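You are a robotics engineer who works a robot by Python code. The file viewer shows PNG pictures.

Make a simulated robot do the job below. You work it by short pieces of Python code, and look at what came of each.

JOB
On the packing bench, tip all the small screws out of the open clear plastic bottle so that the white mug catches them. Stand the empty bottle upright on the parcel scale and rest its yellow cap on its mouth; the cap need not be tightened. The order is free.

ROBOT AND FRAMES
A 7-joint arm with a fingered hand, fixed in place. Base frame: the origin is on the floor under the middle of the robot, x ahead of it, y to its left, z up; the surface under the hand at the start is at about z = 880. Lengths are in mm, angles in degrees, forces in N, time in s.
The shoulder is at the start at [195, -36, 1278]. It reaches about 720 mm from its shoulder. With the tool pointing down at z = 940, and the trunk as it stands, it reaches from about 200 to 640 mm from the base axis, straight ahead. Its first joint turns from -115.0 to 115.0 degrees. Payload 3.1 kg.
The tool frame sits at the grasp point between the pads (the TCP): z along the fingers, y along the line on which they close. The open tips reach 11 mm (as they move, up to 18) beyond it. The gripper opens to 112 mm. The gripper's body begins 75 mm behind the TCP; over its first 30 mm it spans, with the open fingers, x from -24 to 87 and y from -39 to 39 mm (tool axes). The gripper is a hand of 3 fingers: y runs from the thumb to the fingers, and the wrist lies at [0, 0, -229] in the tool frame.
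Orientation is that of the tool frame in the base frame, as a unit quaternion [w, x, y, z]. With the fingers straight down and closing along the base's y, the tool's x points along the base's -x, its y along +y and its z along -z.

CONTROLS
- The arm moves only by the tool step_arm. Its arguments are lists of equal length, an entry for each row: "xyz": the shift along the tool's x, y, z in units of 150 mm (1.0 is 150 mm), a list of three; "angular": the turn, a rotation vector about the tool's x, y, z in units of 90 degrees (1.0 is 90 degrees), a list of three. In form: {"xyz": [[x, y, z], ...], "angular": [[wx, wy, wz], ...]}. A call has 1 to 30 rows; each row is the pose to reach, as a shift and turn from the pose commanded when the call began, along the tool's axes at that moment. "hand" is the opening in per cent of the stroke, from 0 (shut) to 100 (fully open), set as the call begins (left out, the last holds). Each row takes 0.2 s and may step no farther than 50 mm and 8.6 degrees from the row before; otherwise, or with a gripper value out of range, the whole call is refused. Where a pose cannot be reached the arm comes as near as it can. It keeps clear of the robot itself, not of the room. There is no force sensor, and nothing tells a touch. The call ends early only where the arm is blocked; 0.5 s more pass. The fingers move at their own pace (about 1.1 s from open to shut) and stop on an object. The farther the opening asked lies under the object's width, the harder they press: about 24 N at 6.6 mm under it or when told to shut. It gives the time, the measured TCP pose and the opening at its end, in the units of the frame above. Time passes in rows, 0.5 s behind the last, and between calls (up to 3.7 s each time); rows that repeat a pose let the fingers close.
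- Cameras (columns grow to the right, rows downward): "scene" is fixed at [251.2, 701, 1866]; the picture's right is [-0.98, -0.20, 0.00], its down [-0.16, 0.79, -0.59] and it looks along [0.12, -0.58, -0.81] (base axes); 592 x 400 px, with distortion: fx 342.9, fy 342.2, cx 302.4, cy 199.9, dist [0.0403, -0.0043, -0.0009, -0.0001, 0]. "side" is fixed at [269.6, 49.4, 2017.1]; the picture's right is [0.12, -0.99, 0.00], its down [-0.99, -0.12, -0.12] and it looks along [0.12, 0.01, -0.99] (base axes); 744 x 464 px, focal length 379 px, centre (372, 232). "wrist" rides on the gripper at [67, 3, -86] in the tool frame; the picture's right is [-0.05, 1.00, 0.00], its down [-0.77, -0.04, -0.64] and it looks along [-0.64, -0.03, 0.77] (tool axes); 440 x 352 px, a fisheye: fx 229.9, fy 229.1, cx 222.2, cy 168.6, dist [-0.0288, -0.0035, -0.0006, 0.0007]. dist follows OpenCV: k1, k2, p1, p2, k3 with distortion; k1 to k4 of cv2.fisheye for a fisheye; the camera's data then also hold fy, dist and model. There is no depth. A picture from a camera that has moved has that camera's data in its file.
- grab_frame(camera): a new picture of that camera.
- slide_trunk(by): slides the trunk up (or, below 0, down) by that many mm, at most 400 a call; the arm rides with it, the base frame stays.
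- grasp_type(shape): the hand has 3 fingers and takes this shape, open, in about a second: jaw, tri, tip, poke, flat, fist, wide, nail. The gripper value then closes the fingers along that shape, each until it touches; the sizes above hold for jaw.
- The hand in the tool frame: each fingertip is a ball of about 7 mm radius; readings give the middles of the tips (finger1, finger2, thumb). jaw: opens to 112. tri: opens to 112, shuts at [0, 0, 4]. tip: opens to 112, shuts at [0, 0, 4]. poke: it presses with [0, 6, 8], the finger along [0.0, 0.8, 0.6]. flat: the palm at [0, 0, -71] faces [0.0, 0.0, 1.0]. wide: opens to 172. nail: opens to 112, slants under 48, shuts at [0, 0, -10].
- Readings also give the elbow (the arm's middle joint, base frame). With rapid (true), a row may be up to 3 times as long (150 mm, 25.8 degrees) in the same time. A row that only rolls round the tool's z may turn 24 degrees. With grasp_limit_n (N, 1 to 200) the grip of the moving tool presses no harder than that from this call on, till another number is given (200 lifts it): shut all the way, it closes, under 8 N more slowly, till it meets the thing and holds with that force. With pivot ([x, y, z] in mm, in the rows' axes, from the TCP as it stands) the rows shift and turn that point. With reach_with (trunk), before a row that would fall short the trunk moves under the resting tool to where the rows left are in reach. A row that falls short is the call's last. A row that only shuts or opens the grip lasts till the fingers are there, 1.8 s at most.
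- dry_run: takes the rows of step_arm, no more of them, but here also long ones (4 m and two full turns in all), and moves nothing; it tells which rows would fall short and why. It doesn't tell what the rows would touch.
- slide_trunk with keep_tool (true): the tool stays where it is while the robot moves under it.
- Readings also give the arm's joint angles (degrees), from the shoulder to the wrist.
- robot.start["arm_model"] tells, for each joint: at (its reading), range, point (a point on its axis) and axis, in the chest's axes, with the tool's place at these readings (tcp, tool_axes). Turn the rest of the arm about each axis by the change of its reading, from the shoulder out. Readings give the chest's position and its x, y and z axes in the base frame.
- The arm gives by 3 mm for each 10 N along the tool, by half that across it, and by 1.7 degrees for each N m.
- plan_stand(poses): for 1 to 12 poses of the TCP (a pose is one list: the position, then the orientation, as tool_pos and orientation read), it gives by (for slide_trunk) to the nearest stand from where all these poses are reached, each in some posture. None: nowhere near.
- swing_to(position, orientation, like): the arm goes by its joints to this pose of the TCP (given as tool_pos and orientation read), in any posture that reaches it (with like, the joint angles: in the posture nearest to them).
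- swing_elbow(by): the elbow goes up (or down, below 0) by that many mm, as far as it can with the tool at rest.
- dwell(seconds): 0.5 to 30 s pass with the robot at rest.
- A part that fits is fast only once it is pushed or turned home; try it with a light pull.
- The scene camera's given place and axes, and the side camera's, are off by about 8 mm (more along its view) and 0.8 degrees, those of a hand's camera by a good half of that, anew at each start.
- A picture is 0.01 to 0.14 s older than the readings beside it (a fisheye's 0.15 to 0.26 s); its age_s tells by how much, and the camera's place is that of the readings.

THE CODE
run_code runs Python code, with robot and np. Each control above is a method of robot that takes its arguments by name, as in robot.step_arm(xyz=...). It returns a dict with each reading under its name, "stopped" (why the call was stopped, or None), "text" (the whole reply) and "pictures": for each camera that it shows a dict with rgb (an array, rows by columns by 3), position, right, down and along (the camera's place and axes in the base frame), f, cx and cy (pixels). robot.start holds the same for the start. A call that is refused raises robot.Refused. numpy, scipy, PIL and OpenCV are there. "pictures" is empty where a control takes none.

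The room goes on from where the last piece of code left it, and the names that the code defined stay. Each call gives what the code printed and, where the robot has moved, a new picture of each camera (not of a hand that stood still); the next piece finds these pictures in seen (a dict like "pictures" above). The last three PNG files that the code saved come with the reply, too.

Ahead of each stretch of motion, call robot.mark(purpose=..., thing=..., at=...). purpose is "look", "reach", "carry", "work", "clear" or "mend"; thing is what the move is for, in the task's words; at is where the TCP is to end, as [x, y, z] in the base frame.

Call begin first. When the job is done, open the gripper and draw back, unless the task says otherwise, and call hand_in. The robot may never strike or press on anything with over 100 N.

Request:
begin()

```text
The code runs in /workdir/runs/start0.
t: 0.0
tool_pos: [505.8, 35.4, 1290.0]
orientation: [0.0, 0.0, 1.0, -0.001]
grip_width: 111.9
shape: jaw
fingertips: [[10.0, 62.5, 5.1], [-9.6, 61.7, 4.4], [-0.1, -64.0, 3.3]]
joint angles: [14.8, -27.6, 13.1, 85.5, 0.0, 81.3, -77.1]
elbow: [278.3, -18.3, 1521.1]
trunk travel left (down, up): [-875.0, 115.0]
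chest position: [2.3, 1.7, 1298.6]
chest axes: [[1.0, 0.0, -0.0016], [0.0, 1.0, -0.001], [0.0016, 0.001, 1.0]]
at 0 s; pictures: scene, wrist, side
```

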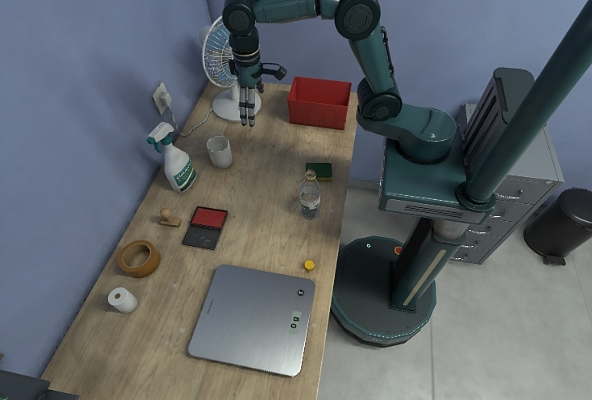

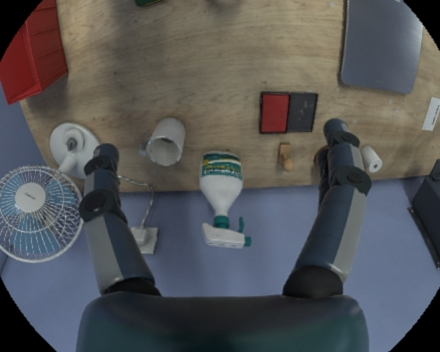

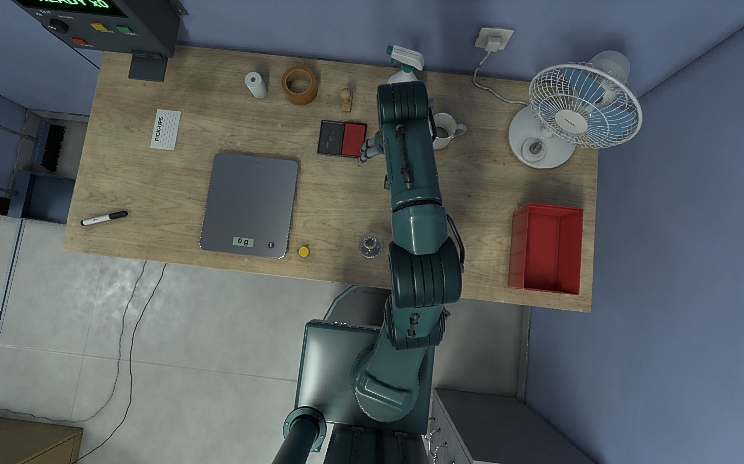

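```python
import numpy as np, cv2, os
from PIL import Image
print(os.getcwd())
S=robot.start
for k,v in S.items():
    if k!='pictures': print(k, v)
for c,p in S['pictures'].items():
    print(c,{k:(v if k!='rgb' else v.shape) for k,v in p.items()})
def crop(p,x0,y0,x1,y1,s,name):
    im=Image.fromarray(p['rgb'].astype(np.uint8)).crop((x0,y0,x1,y1)).resize(((x1-x0)*s,(y1-y0)*s),Image.BICUBIC); im.save(name)
crop(S['pictures']['scene'],280,150,350,285,8,'a.png')
crop(S['pictures']['side'],280,215,400,275,9,'b.png')
crop(S['pictures']['scene'],140,110,260,200,9,'c.png')
```

```text
/workdir/runs/start0
stopped None
text t: 0.0
tool_pos: [505.8, 35.4, 1290.0]
orientation: [0.0, 0.0, 1.0, -0.001]
grip_width: 111.9
shape: jaw
fingertips: [[10.0, 62.5, 5.1], [-9.6, 61.7, 4.4], [-0.1, -64.0, 3.3]]
joint angles: [14.8, -27.6, 13.1, 85.5, 0.0, 81.3, -77.1]
elbow: [278.3, -18.3, 1521.1]
trunk travel left (down, up): [-875.0, 115.0]
chest position: [2.3, 1.7, 1298.6]
chest axes: [[1.0, 0.0, -0.0016], [0.0, 1.0, -0.001], [0.0016, 0.001, 1.0]]
t 0.0
tool_pos [505.8, 35.4, 1290.0]
orientation [0.0, 0.0, 1.0, -0.001]
grip_width 111.9
shape jaw
fingertips [[10.0, 62.5, 5.1], [-9.6, 61.7, 4.4], [-0.1, -64.0, 3.3]]
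joint angles [14.8, -27.6, 13.1, 85.5, 0.0, 81.3, -77.1]
elbow [278.3, -18.3, 1521.1]
trunk travel left (down, up) [-875.0, 115.0]
chest position [2.3, 1.7, 1298.6]
chest axes [[1.0, 0.0, -0.0016], [0.0, 1.0, -0.001], [0.0016, 0.001, 1.0]]
arm_model {'at': [14.77, -27.61, 13.15, 85.51, -0.01, 81.31, -77.13], 'range': [[-112.0, 112.0], [-135.0, 135.0], [-18.0, 155.0], [2.0, 147.0], [-164.0, 164.0], [-115.0, 115.0], [-172.0, 172.0]], 'point': [[58.1, -1.1, -99.8], [193.4, -36.9, -19.6], [193.3, -36.9, 0.4], [276.9, -18.0, 222.3], [351.9, -0.9, 244.5], [500.8, 33.1, 221.5], [501.0, 33.1, 151.5]], 'axis': [[0.0016, 0.001, -1.0], [0.0016, 0.001, -1.0], [-0.2224, 0.975, 0.0006], [-0.2224, 0.975, 0.0006], [0.9641, 0.22, -0.1488], [-0.2224, 0.975, 0.0004], [0.0021, 0.0009, -1.0]], 'slides': [False, False, False, False, False, False, False], 'tcp': [501.3, 33.3, -7.2], 'tool_axes': [[-1.0, 0.0003, -0.0021], [0.0003, 1.0, 0.0009], [0.0021, 0.0009, -1.0]]}
scene {'position': array([ 251.2,  701. , 1866. ]), 'right': array([-0.9794, -0.2017,  0.    ]), 'down': array([-0.163 ,  0.7916, -0.589 ]), 'along': array([ 0.1188, -0.5768, -0.8082]), 'f': 342.9, 'cx': 302.4, 'cy': 199.9, 'fy': 342.2, 'dist': array([ 0.0403, -0.0043, -0.0009, -0.0001,  0.    ]), 'model': 'radial', 'age_s': 0.047, 'rgb': (400, 592, 3)}
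wrist {'position': array([ 440.3,   39.4, 1374.7]), 'right': array([ 0.0458,  0.999 , -0.    ]), 'down': array([ 0.7712, -0.0353,  0.6356]), 'along': array([ 0.6349, -0.0291, -0.772 ]), 'f': 229.9, 'cx': 222.2, 'cy': 168.6, 'fy': 229.1, 'dist': array([-0.0288, -0.0035, -0.0006,  0.0007]), 'model': 'fisheye', 'age_s': 0.238, 'rgb': (352, 440, 3)}
side {'position': array([ 269.6,   49.4, 2017.1]), 'right': array([ 0.1235, -0.9923,  0.    ]), 'down': array([-0.9852, -0.1226, -0.12  ]), 'along': array([ 0.1191,  0.0148, -0.9928]), 'f': 379.4, 'cx': 372.0, 'cy': 232.0, 'age_s': 0.052, 'rgb': (464, 744, 3)}
at 0 s; pictures: a.png, b.png, c.png
```

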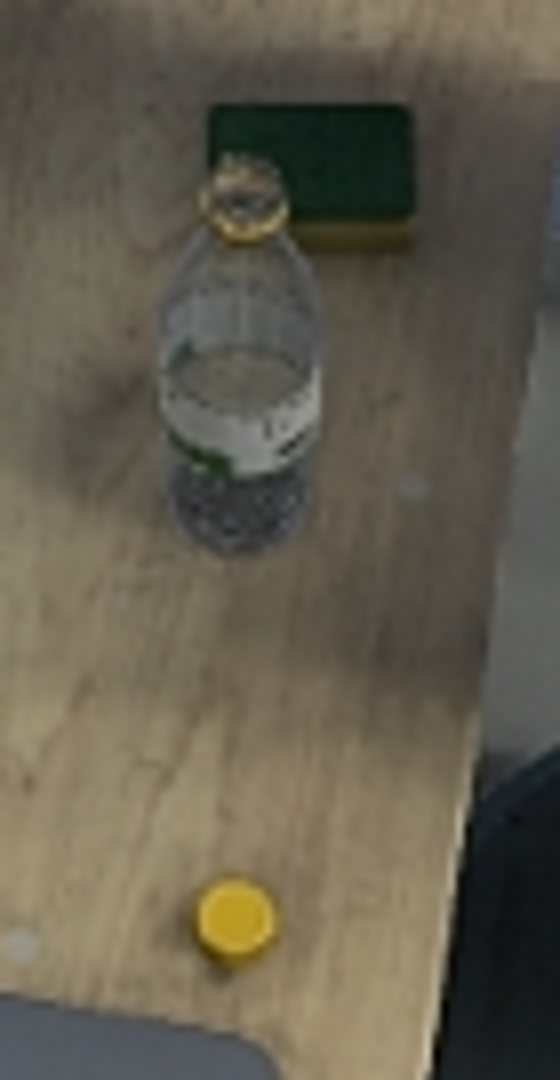

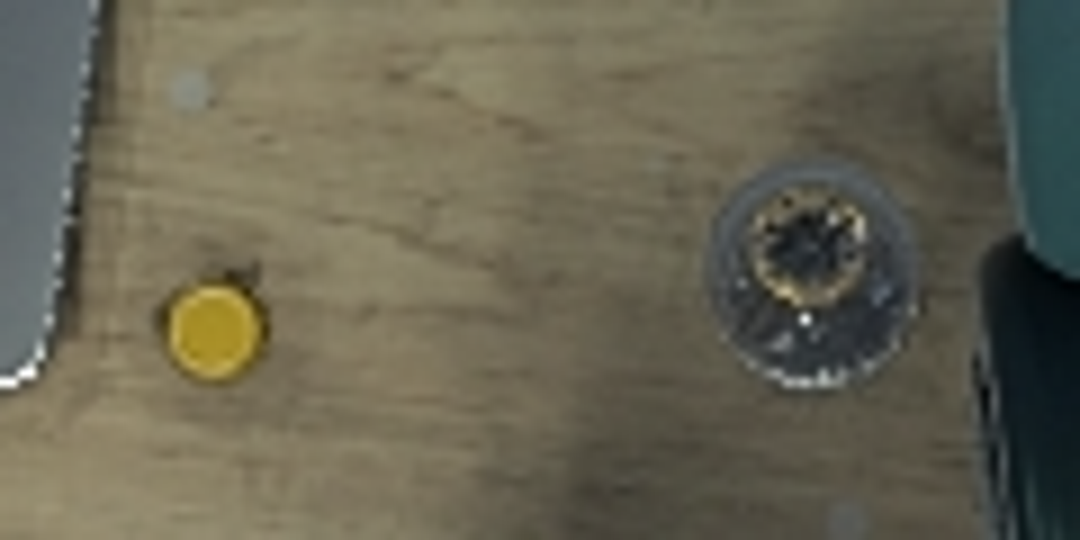

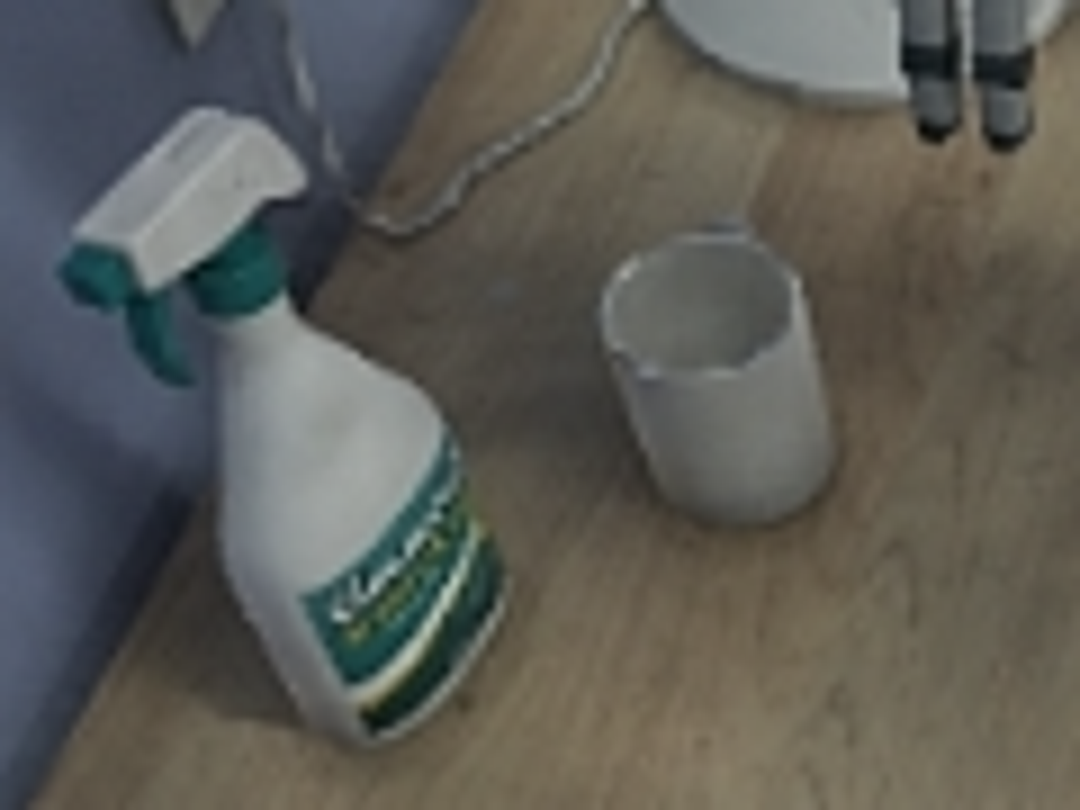

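```python
from scipy.spatial.transform import Rotation as Rot
from scipy.optimize import least_squares
def Kmat(p): return np.array([[p['f'],0,p['cx']],[0,p.get('fy',p['f']),p['cy']],[0,0,1.]])
def Rm(p):
    M=np.array([p['right'],p['down'],p['along']],float)
    u,s,vt=np.linalg.svd(M); return u@vt
def ray(p,uv):
    uv=np.array(uv,float).reshape(-1,1,2)
    if p.get('model')=='fisheye': n=cv2.fisheye.undistortPoints(uv,Kmat(p),np.array(p['dist'],float))
    elif p.get('model')=='radial': n=cv2.undistortPoints(uv,Kmat(p),np.array(p['dist'],float))
    else: n=cv2.undistortPoints(uv,Kmat(p),None)
    n=n.reshape(-1,2); d=np.c_[n,np.ones(len(n))]@Rm(p); d/=np.linalg.norm(d,axis=1)[:,None]
    return d[0] if len(d)==1 else d
def proj(p,X):
    X=np.array(X,float).reshape(-1,3); c=(X-np.array(p['position']))@Rm(p).T
    if p.get('model')=='fisheye':
        r=np.hypot(c[:,0],c[:,1]); th=np.arctan2(r,c[:,2]); k=p['dist']
        td=th*(1+k[0]*th**2+k[1]*th**4+k[2]*th**6+k[3]*th**8)
        uv=np.c_[p['f']*td*c[:,0]/np.maximum(r,1e-9)+p['cx'],p['fy']*td*c[:,1]/np.maximum(r,1e-9)+p['cy']]
    else:
        d=np.array(p['dist'],float) if p.get('model')=='radial' else None
        uv=cv2.projectPoints(c,np.zeros(3),np.zeros(3),Kmat(p),d)[0].reshape(-1,2)
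    return uv[0] if len(uv)==1 else uv
def onz(p,uv,z):
    d=ray(p,uv); o=np.array(p['position']); 
    if d.ndim==1: return o+d*(z-o[2])/d[2]
    return o+d*((z-o[2])/d[:,2])[:,None]
def tri(lst):
    A=np.zeros((3,3));b=np.zeros(3)
    for p,uv in lst:
        d=ray(p,uv);M=np.eye(3)-np.outer(d,d);A+=M;b+=M@np.array(p['position'])
    X=np.linalg.solve(A,b)
    return X,[np.round(proj(p,X)-uv,2) for p,uv in lst]
def avg(cam,n=6):
    fr=[robot.grab_frame(camera=cam)['pictures'][cam] for _ in range(n)]
    p=dict(fr[-1]); p['rgb']=np.mean([f['rgb'].astype(float) for f in fr],0); return p
from PIL import ImageDraw
def view(p,x0,y0,x1,y1,s,name,pts=None,lines=None,gain=1.0,grid=10):
    a=np.clip(np.array(p['rgb'],float)*gain,0,255).astype(np.uint8)
    im=Image.fromarray(a).crop((x0,y0,x1,y1)).resize(((x1-x0)*s,(y1-y0)*s),Image.BICUBIC)
    d=ImageDraw.Draw(im)
    T=lambda u,v:((u-x0+.5)*s,(v-y0+.5)*s)
    if grid:
        for u in range((x0//grid+1)*grid,x1,grid):
            d.line([(T(u,0)[0],0),(T(u,0)[0],8)],fill=(255,255,0)); d.text((T(u,0)[0]+2,8),str(u),fill=(255,255,0))
        for v in range((y0//grid+1)*grid,y1,grid):
            d.line([(0,T(0,v)[1]),(8,T(0,v)[1])],fill=(255,255,0)); d.text((10,T(0,v)[1]-5),str(v),fill=(255,255,0))
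    for q in (pts if pts is not None else []):
        x,y=T(*q); d.ellipse([x-1.5,y-1.5,x+1.5,y+1.5],fill=(255,0,0))
    for L in (lines or []):
        d.line([T(*q) for q in L],fill=(255,0,0),width=1)
    im.save(name)
r=robot.grab_frame(camera='scene'); print({k:v for k,v in r.items() if k!='pictures'})
sc0=avg('scene'); sd0=avg('side'); wr0=avg('wrist')
view(sc0,290,160,330,225,16,'a.png',gain=1.3,grid=5)
view(sd0,350,225,390,265,20,'b.png',gain=1.3,grid=5)
view(wr0,0,0,440,352,3,'c.png',gain=1.3,grid=20)
```

```text
{'stopped': None, 'text': 'taken', 'taken': ''}
at 0 s; pictures: a.png, b.png, c.png
```

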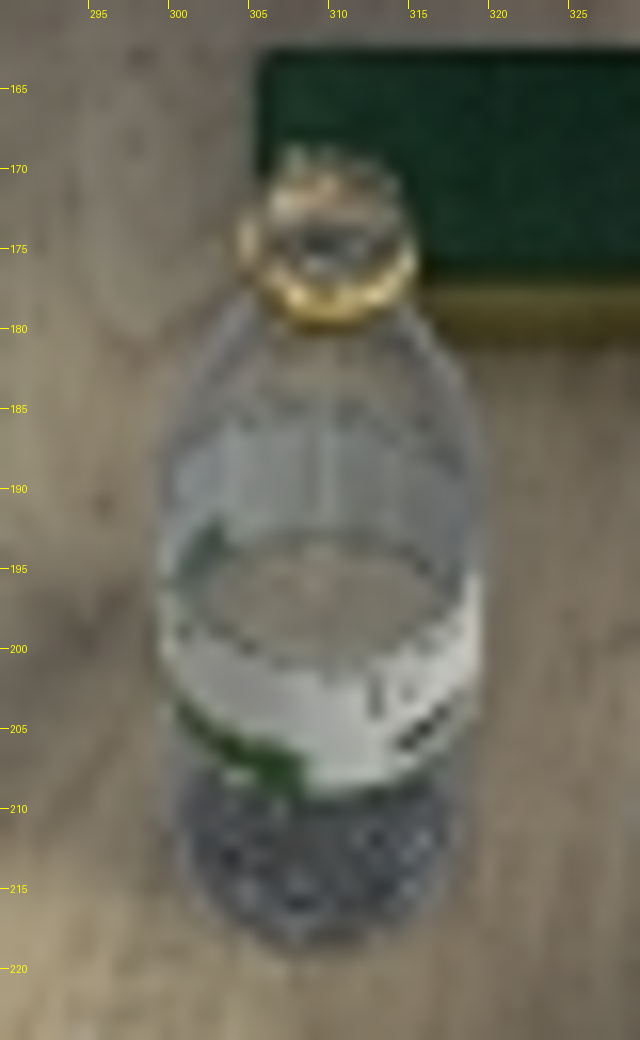

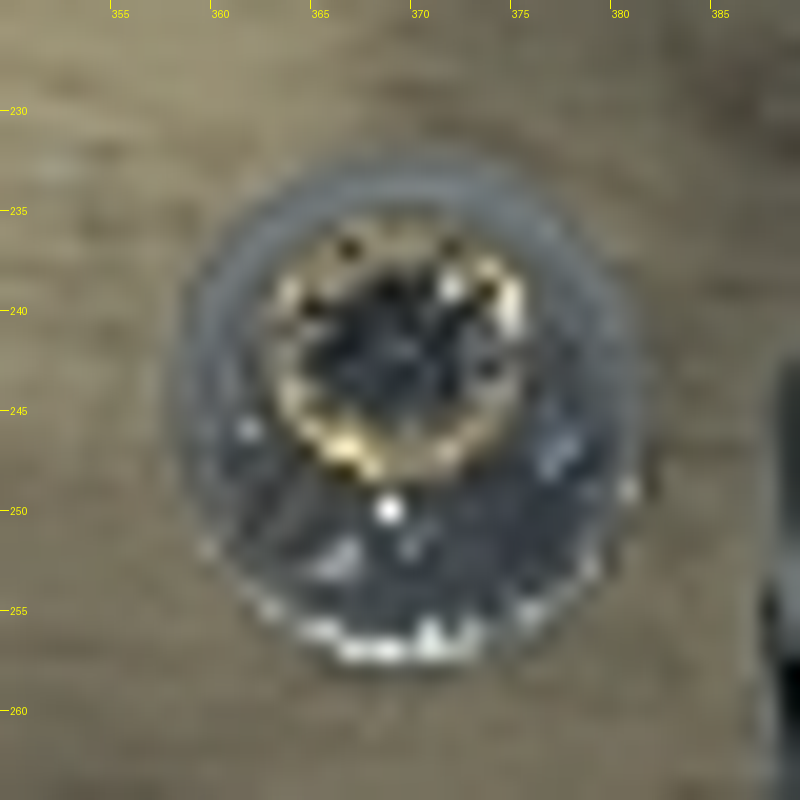

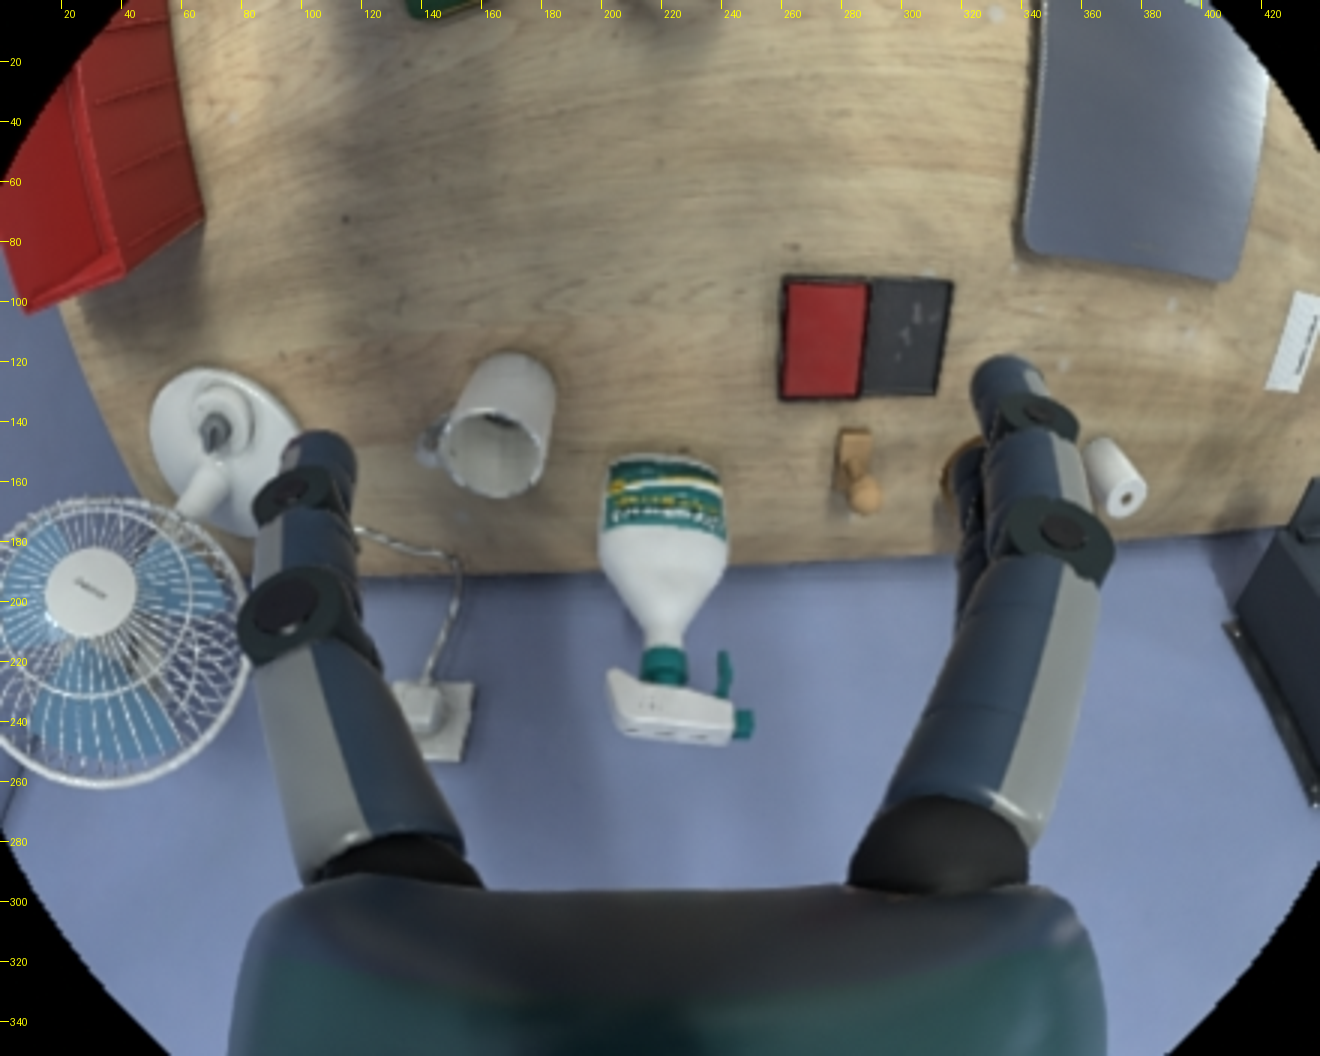

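```python
view(sc0,170,195,340,385,6,'a.png',gain=1.3,grid=10)
view(sd0,190,105,390,270,6,'b.png',gain=1.3,grid=10)
view(wr0,240,0,440,180,6,'c.png',gain=1.3,grid=10)
```

```text
at 0 s; pictures: a.png, b.png, c.png
```

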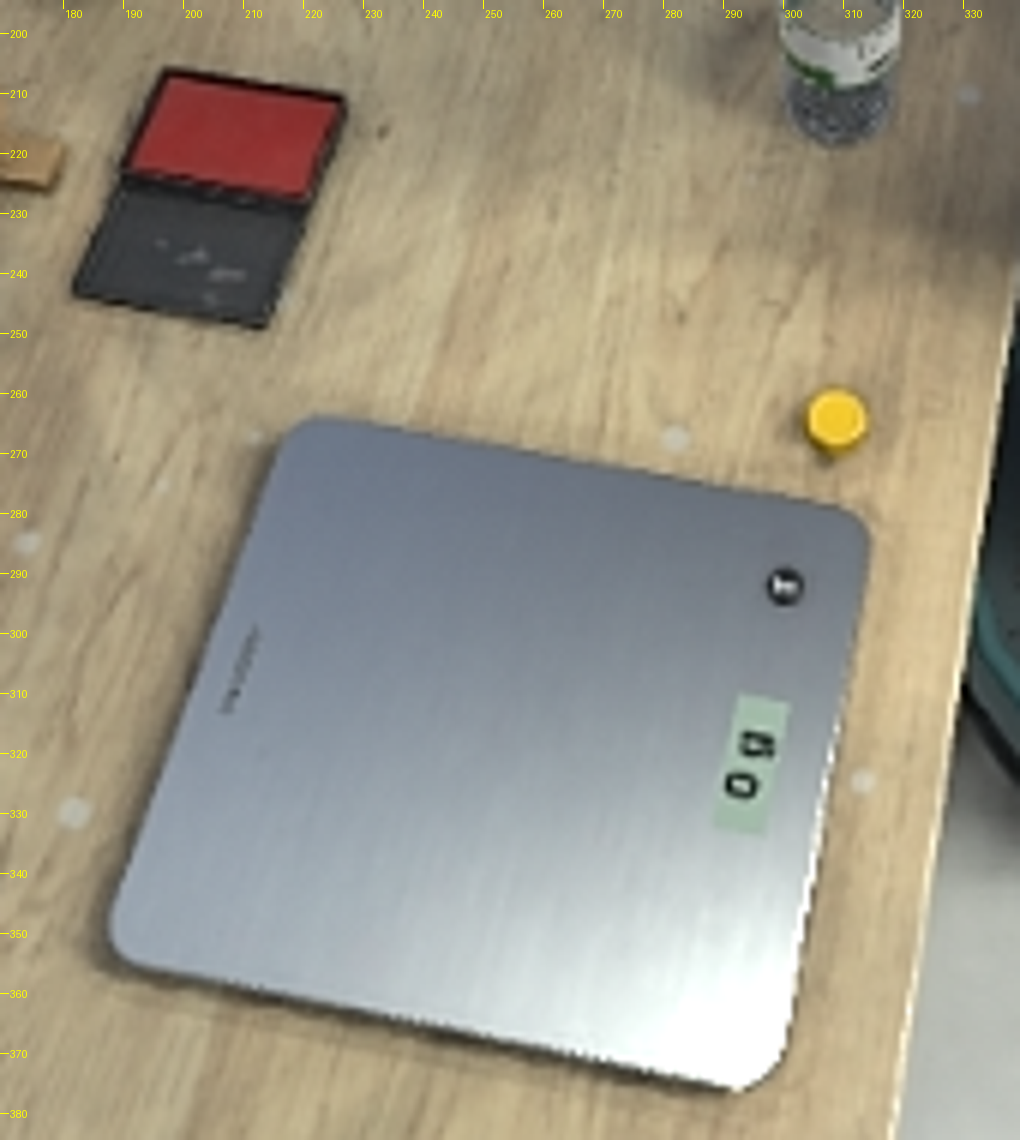

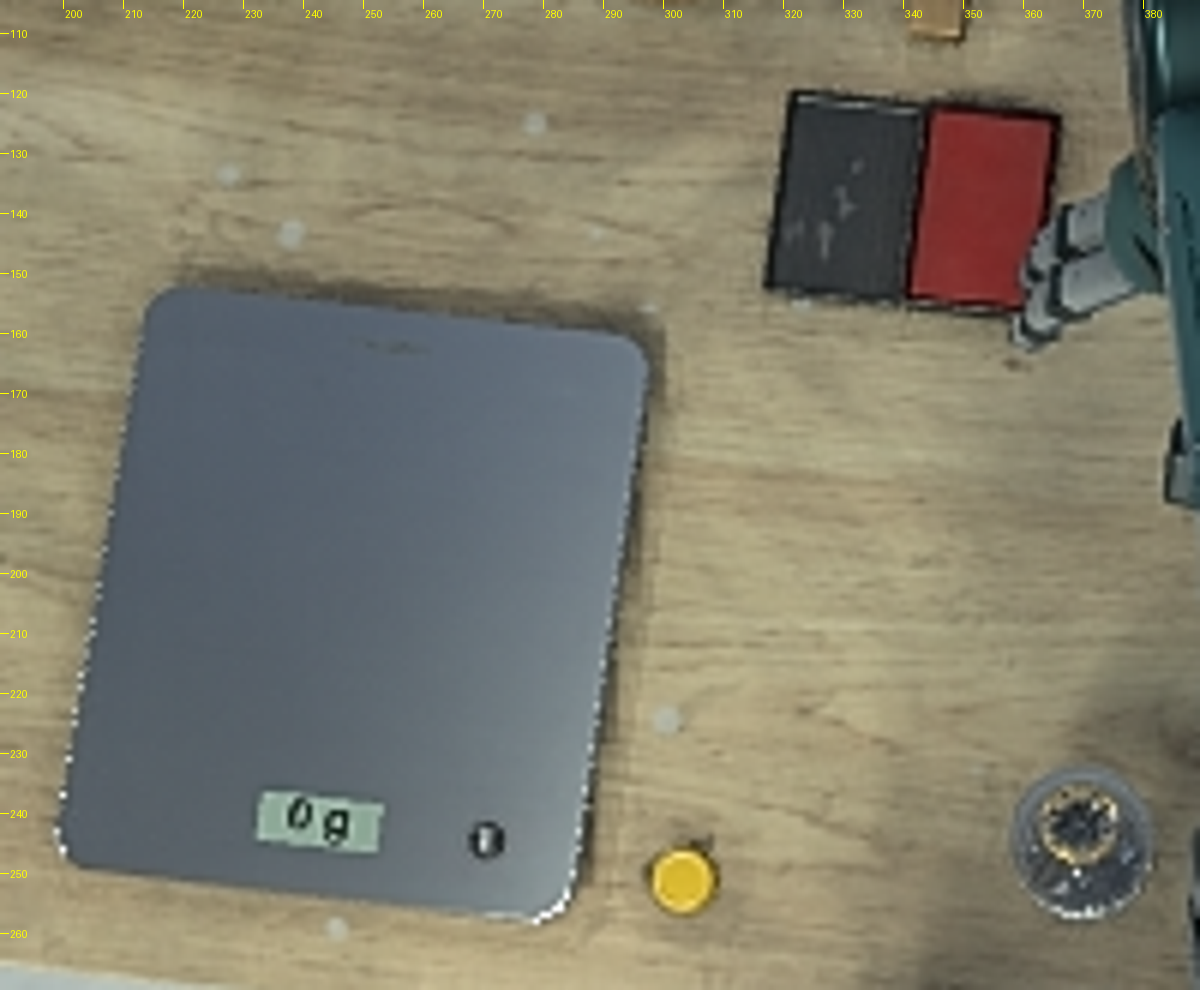

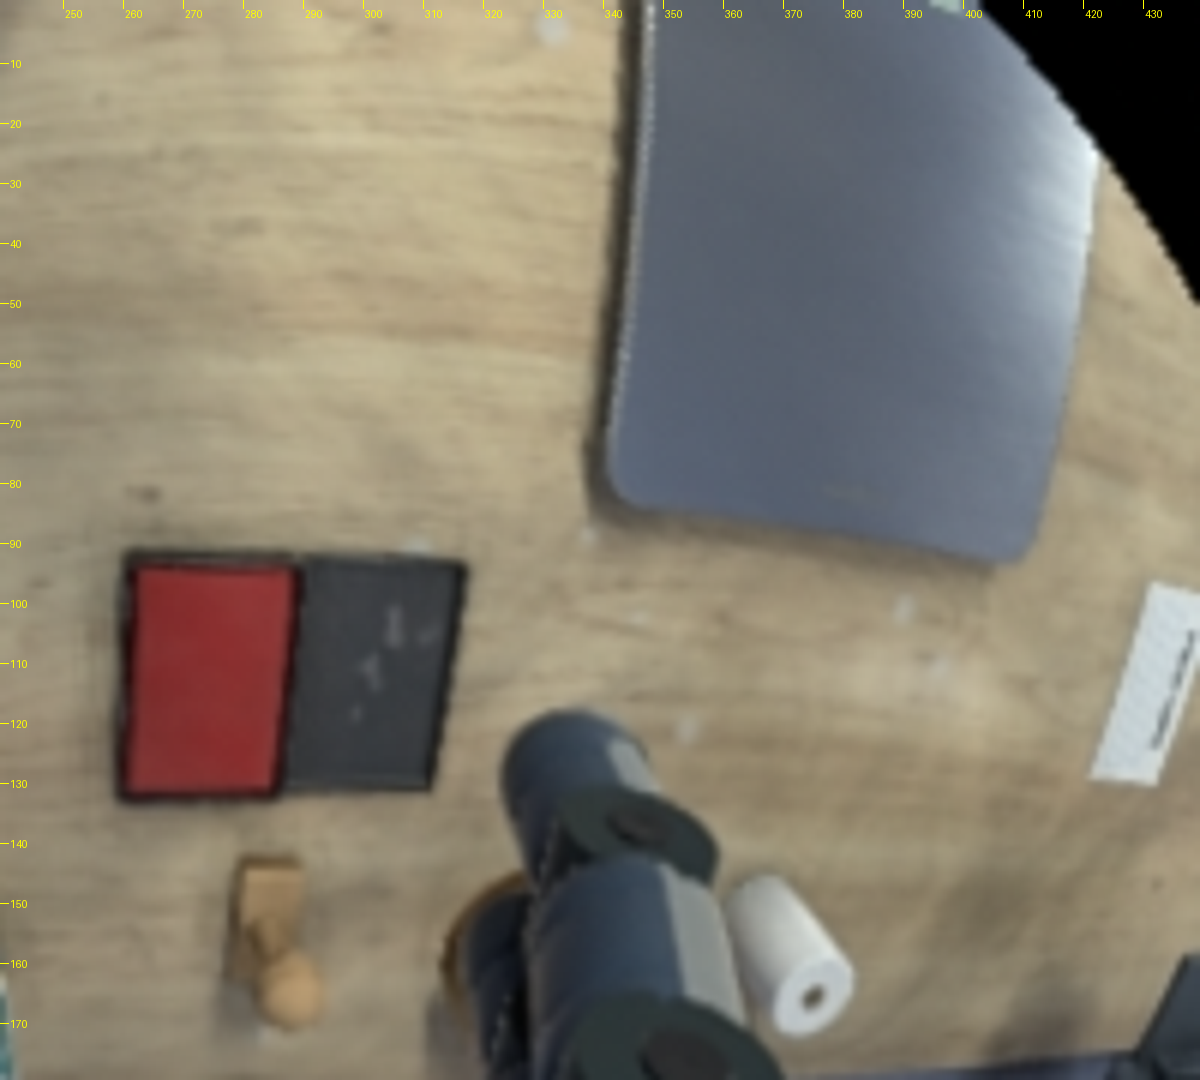

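```python
view(sc0,130,70,370,220,5,'a.png',gain=1.3,grid=10)
view(sd0,380,30,620,320,4,'b.png',gain=1.3,grid=10)
view(wr0,0,0,260,250,5,'c.png',gain=1.3,grid=10)
```

```text
at 0 s; pictures: a.png, b.png, c.png
```

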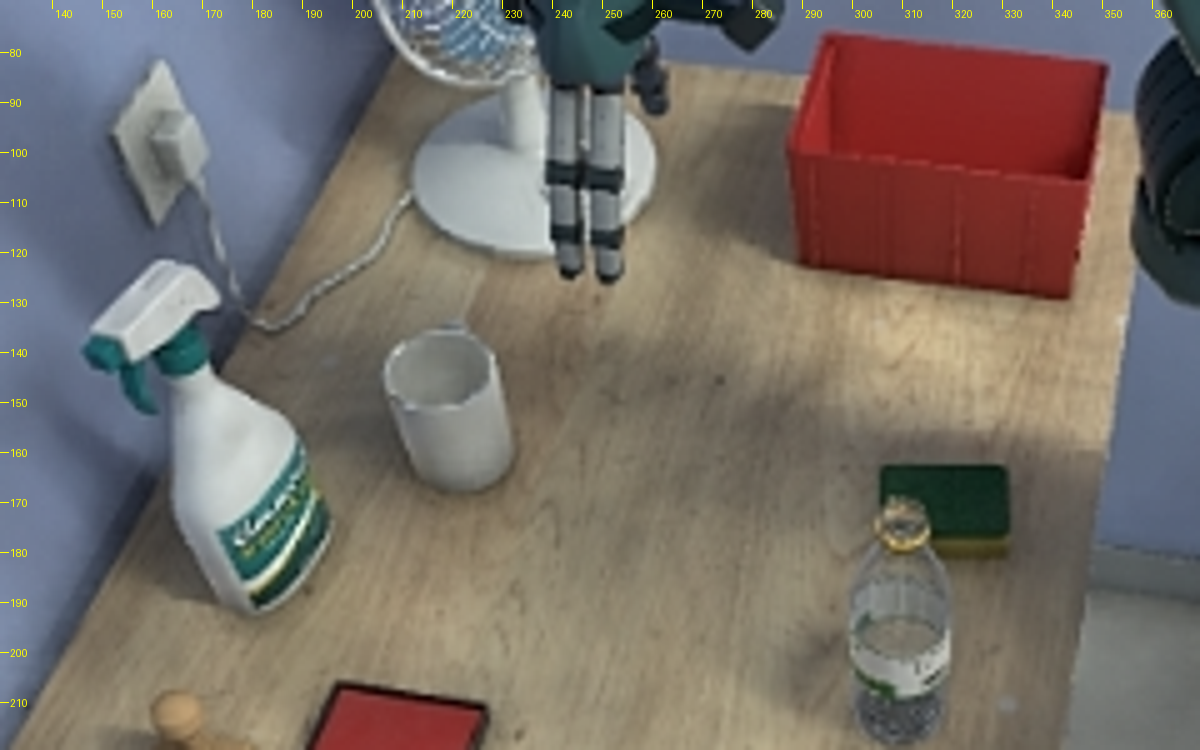

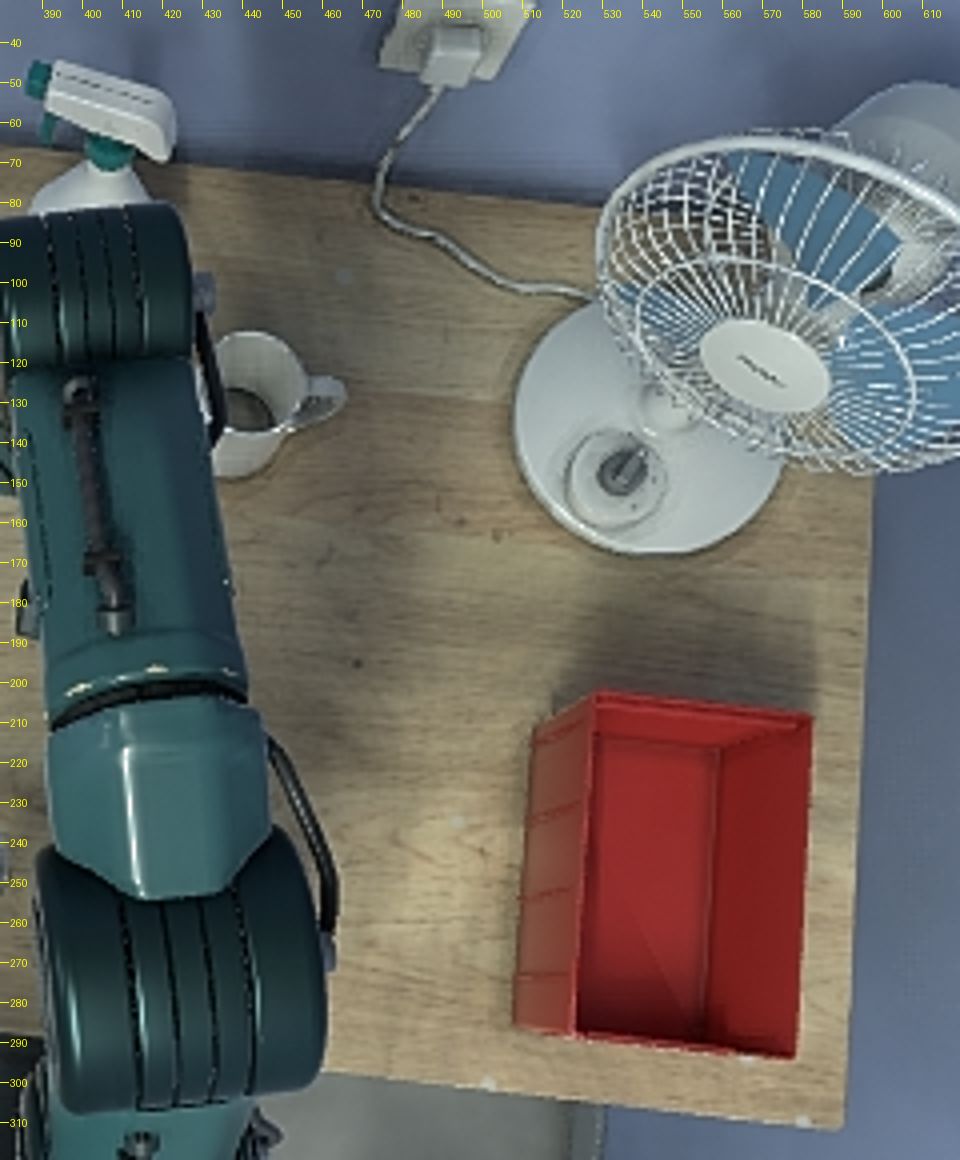

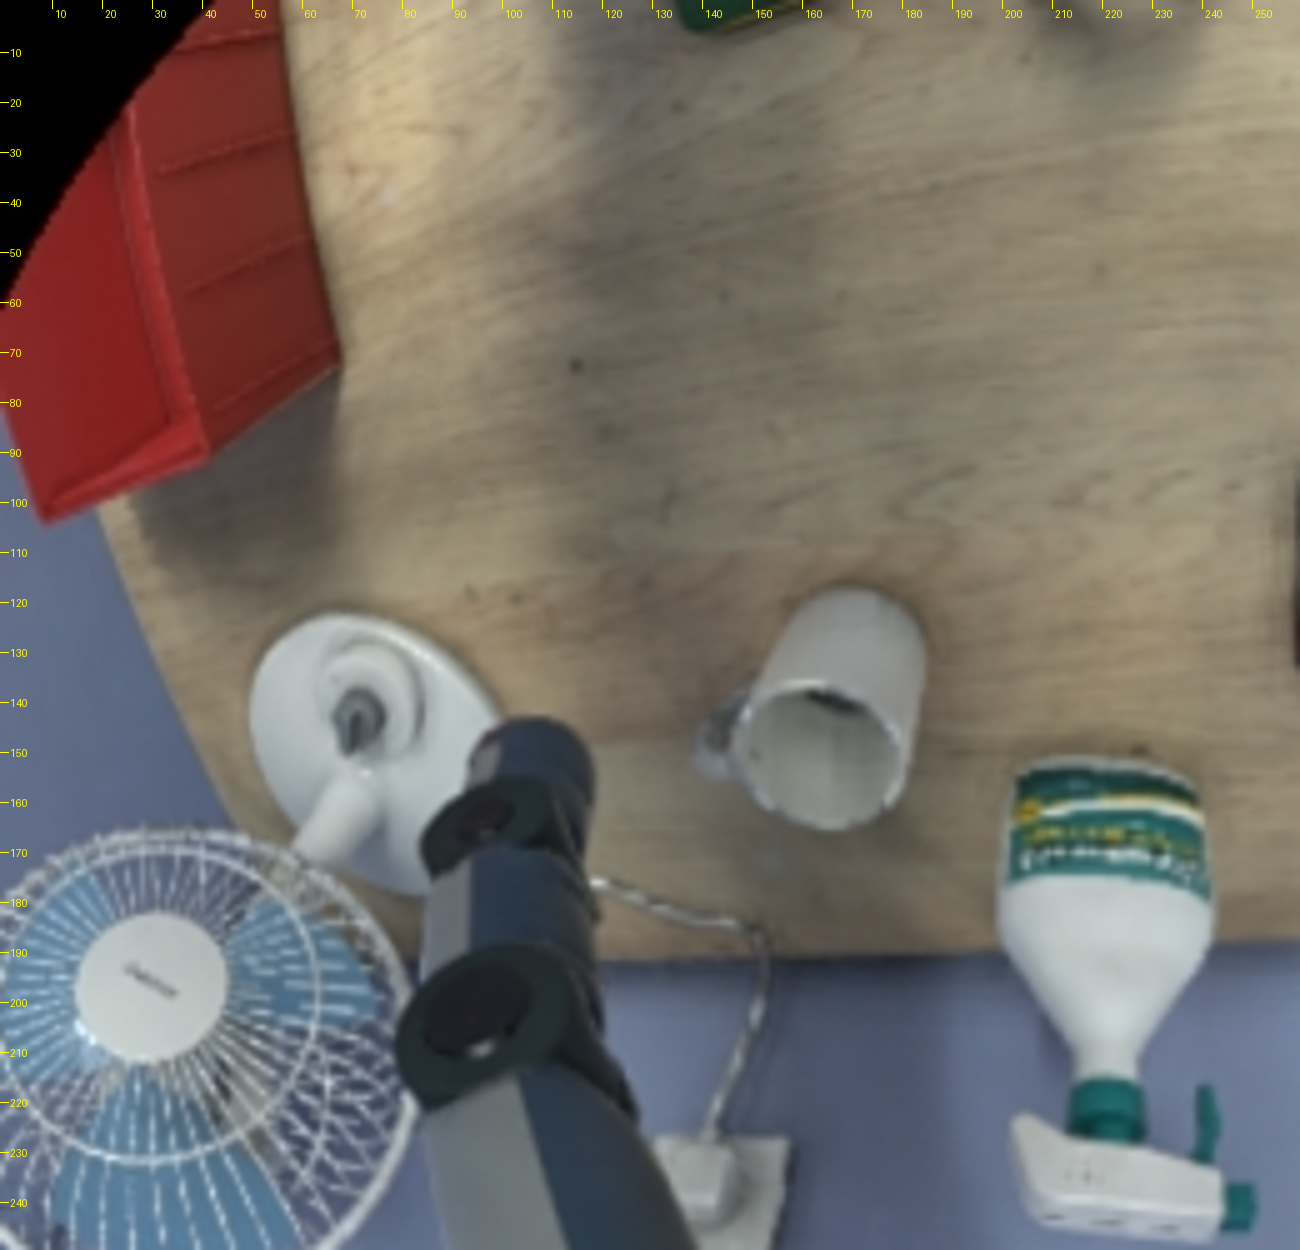

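```python
def q2R(q): return Rot.from_quat([q[1],q[2],q[3],q[0]]).as_matrix()
def R2q(R):
    q=Rot.from_matrix(R).as_quat(); return [float(q[3]),float(q[0]),float(q[1]),float(q[2])]
def adj(p,x):
    # x: shift (3) and rotvec in deg (3), camera's own axes
    R=Rm(p); q=dict(p); q['position']=np.array(p['position'])+R.T@x[:3]
    R2=(R.T@Rot.from_rotvec(np.radians(x[3:6])).as_matrix()).T
    q['right'],q['down'],q['along']=R2; return q
cams={'sc':sc0,'sd':sd0,'w0':wr0}; camkind={'sc':0,'sd':1,'w0':2}
F={'A':(1,{'sc':(282.2,267.7),'sd':(300.7,224.5),'w0':(331.5,4.3)}),
'B':(1,{'sc':(313.3,324.7),'sd':(245.7,259.3)}),
'C':(1,{'sc':(181.7,330.0),'sd':(237.8,143.7),'w0':(390.2,100.8)}),
'D':(1,{'sc':(174,285),'sd':(278.7,125.2),'w0':(354,121)}),
'E':(1,{'sc':(233.3,216.5),'sd':(358.3,165.2),'w0':(264.5,82)}),
'F':(1,{'sc':(273.5,145.5),'sd':(468.75,195.25),'w0':(114.7,72.7)}),
'G':(1,{'sc':(305.1,134.7),'sd':(493.75,235),'w0':(77.5,38.7)}),
'H':(1,{'sc':(330.8,210.2),'sd':(373.7,272.3)}),
'I':(1,{'sc':(212,267.5),'sd':(297.8,155.8),'w0':(337.5,89.2)}),
'bin1':(0,{'sc':(287.5,99.1),'sd':(528.5,202.25),'w0':(41.1,91.5)}),
'bin2':(0,{'sc':(294.7,75.9),'sd':(582.75,208.25),'w0':(8.3,104.7)}),
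'button':(0,{'sc':(300.3,292.2),'sd':(270.5,244.5)}),
'cap':(0,{'sc':(308.8,264.2),'sd':(303.3,251.3)}),
'ring':(0,{'sc':(309.8,174.8),'sd':(369.6,242)}),
'roll':(0,{'sc':(116.5,295.5),'sd':(253,79),'w0':(375,165.5)}),
}
del F['roll']
R0=q2R(S['orientation']);P0=np.array(S['tool_pos'])
ft=[P0+R0@np.array(f) for f in S['fingertips']]
known=[('sc',ft[0],(251.3,124.1),1.0),('sc',ft[1],(243.5,123.1),1.0),('sc',ft[2],(260.5,90.1),1.0),('sd',ft[0],(360.3,160.8),1.5)]
def BA(verbose=True):
    global CX,ZT,PT
    names=list(F); X0=np.array([tri([(cams[c],uv) for c,uv in F[n][1].items()])[0] for n in names])
    def res(x,show=False):
        cx=x[:18].reshape(3,6); zt=x[18]; X=x[19:].reshape(-1,3)
        C={k:adj(p,cx[camkind[k]]) for k,p in cams.items()}
        r=[cx[0]/[5,5,8,.5,.5,.5],cx[1]/[5,5,8,.5,.5,.5],cx[2]/[3,3,4,.3,.3,.3],[(zt-880)/5]]
        for n,P in zip(names,X):
            for c,uv in F[n][1].items():
                e=proj(C[c],P)-uv; r.append(e/0.4)
                if show and np.abs(e).max()>0.6: print('   ',n,c,e.round(2))
            if F[n][0]: r.append([(P[2]-zt)/0.2])
        for c,P,uv,s in known:
            e=proj(C[c],P)-uv; r.append(e/s)
            if show: print('  known',c,e.round(2))
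        return np.concatenate(r)
    o=least_squares(res,np.r_[np.zeros(18),880,X0.ravel()],loss='soft_l1',f_scale=2)
    CX=o.x[:18].reshape(3,6);ZT=o.x[18];PT=dict(zip(names,o.x[19:].reshape(-1,3)))
    sd=np.sqrt(np.diag(np.linalg.inv(o.jac.T@o.jac)))
    if verbose:
        res(o.x,True);print(CX.round(2),ZT,sd[18])
        for i,n in enumerate(names): print(n,PT[n].round(1),sd[19+3*i:22+3*i].round(1))
BA()
SC=adj(sc0,CX[0]);SD=adj(sd0,CX[1]);W0=adj(wr0,CX[2])
```

```text
known sc [ 0.09 -0.31]
  known sc [ 0.17 -0.81]
  known sc [0.21 0.02]
  known sd [-0.39 -0.57]
[[ 2.57  0.05  7.18 -0.81  0.1   0.67]
 [ 1.55 -0.37 -2.07 -0.2   0.12  0.34]
 [-0.91  3.07 -5.49 -0.31  0.21 -0.01]] 879.4909453224094 3.7194865835422974
A [400.2 279.5 879.5] [2.6 2.7 3.7]
B [276.5 428.3 879.5] [3.1 3.4 3.7]
C [628.3 508.9 879.5] [3.3 3.7 3.7]
D [702.2 391.9 879.5] [3.3 3.2 3.7]
E [604.  128.7 879.5] [2.6 2.5 3.7]
F [ 549.6 -219.   879.5] [2.6 3.5 3.7]
G [ 437.5 -304.3  879.5] [2.6 4.  3.7]
H [283.3  42.2 879.5] [2.6 2.8 3.7]
I [612.1 318.2 879.5] [2.9 2.9 3.7]
bin1 [ 518.8 -352.6 1004.3] [2.7 4.4 4.3]
bin2 [ 520.2 -500.8 1003. ] [3.1 5.6 4.5]
button [327.8 353.9 906.2] [2.8 3.  4.4]
cap [320.3 258.  892.2] [2.7 2.8 4.5]
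ring [ 354.5   62.6 1079.9] [2.1 2.3 3.4]
at 0 s; pictures: none, as the robot has not moved
```

```python
def circ(c,r,n=48,R=np.eye(3)):
    a=np.linspace(0,2*np.pi,n+1); return np.array(c)+np.c_[r*np.cos(a),r*np.sin(a),0*a]@R.T
def fitcirc(obs,x0,fixz=None):
    def res(x):
        z=x[2] if fixz is None else fixz
        r=[]
        for p,uvs in obs:
            P=onz(p,np.array(uvs),z); dist=np.linalg.norm(P-np.array(p['position']),axis=1)
            r.append((np.hypot(P[:,0]-x[0],P[:,1]-x[1])-x[3])/dist*p['f'])
        if fixz is not None: r.append([x[2]-fixz])
        return np.concatenate(r)
    o=least_squares(res,x0); return o.x,o.fun
def px(x0,y0,s,L): return [(x0+a/s-.5,y0+b/s-.5) for a,b in L]
# mug rim outer
ms=px(130,70,5,[(384,368),(440,330),(497,360),(440,409),(400,342),(480,338),(485,392),(398,398)])
md=px(380,30,4,[(252,331),(309,385),(280,340),(225,340),(290,425),(250,434)])
mw=px(0,0,5,[(735,740),(820,680),(907,765),(830,829),(765,695),(880,705),(885,812),(765,805)])
mug,e=fitcirc([(SC,ms),(SD,md),(W0,mw)],[680,-100,980,40]);print(mug,e.round(1))
B=[354.5,62.6]
Lb=[circ([*B,z],r) for z,r in [(880,31),(950,32),(1000,32),(1080,16),(1095,13)]]
view(SC,290,160,330,225,16,'a.png',gain=1.3,grid=5,lines=[proj(SC,l) for l in Lb])
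view(SD,350,225,390,265,20,'b.png',gain=1.3,grid=5,lines=[proj(SD,l) for l in Lb])
Lm=[circ(mug[:3],mug[3]),circ([*mug[:2],880],mug[3])]
view(W0,130,105,200,175,12,'c.png',gain=1.3,grid=5,lines=[proj(W0,l) for l in Lm])
```

```text
[ 719.27986668 -102.39214422  976.53178567   39.93746925] [-0.2 -0.2  0.3 -0.1  0.4 -0.   0.6 -0.6  0.1  0.6  0.1 -0.7  0.2 -1.2
 -0.4  0.5 -0.1  0.2 -0.5  0.6  0.2 -0. ]
at 0 s; pictures: a.png, b.png, c.png
```

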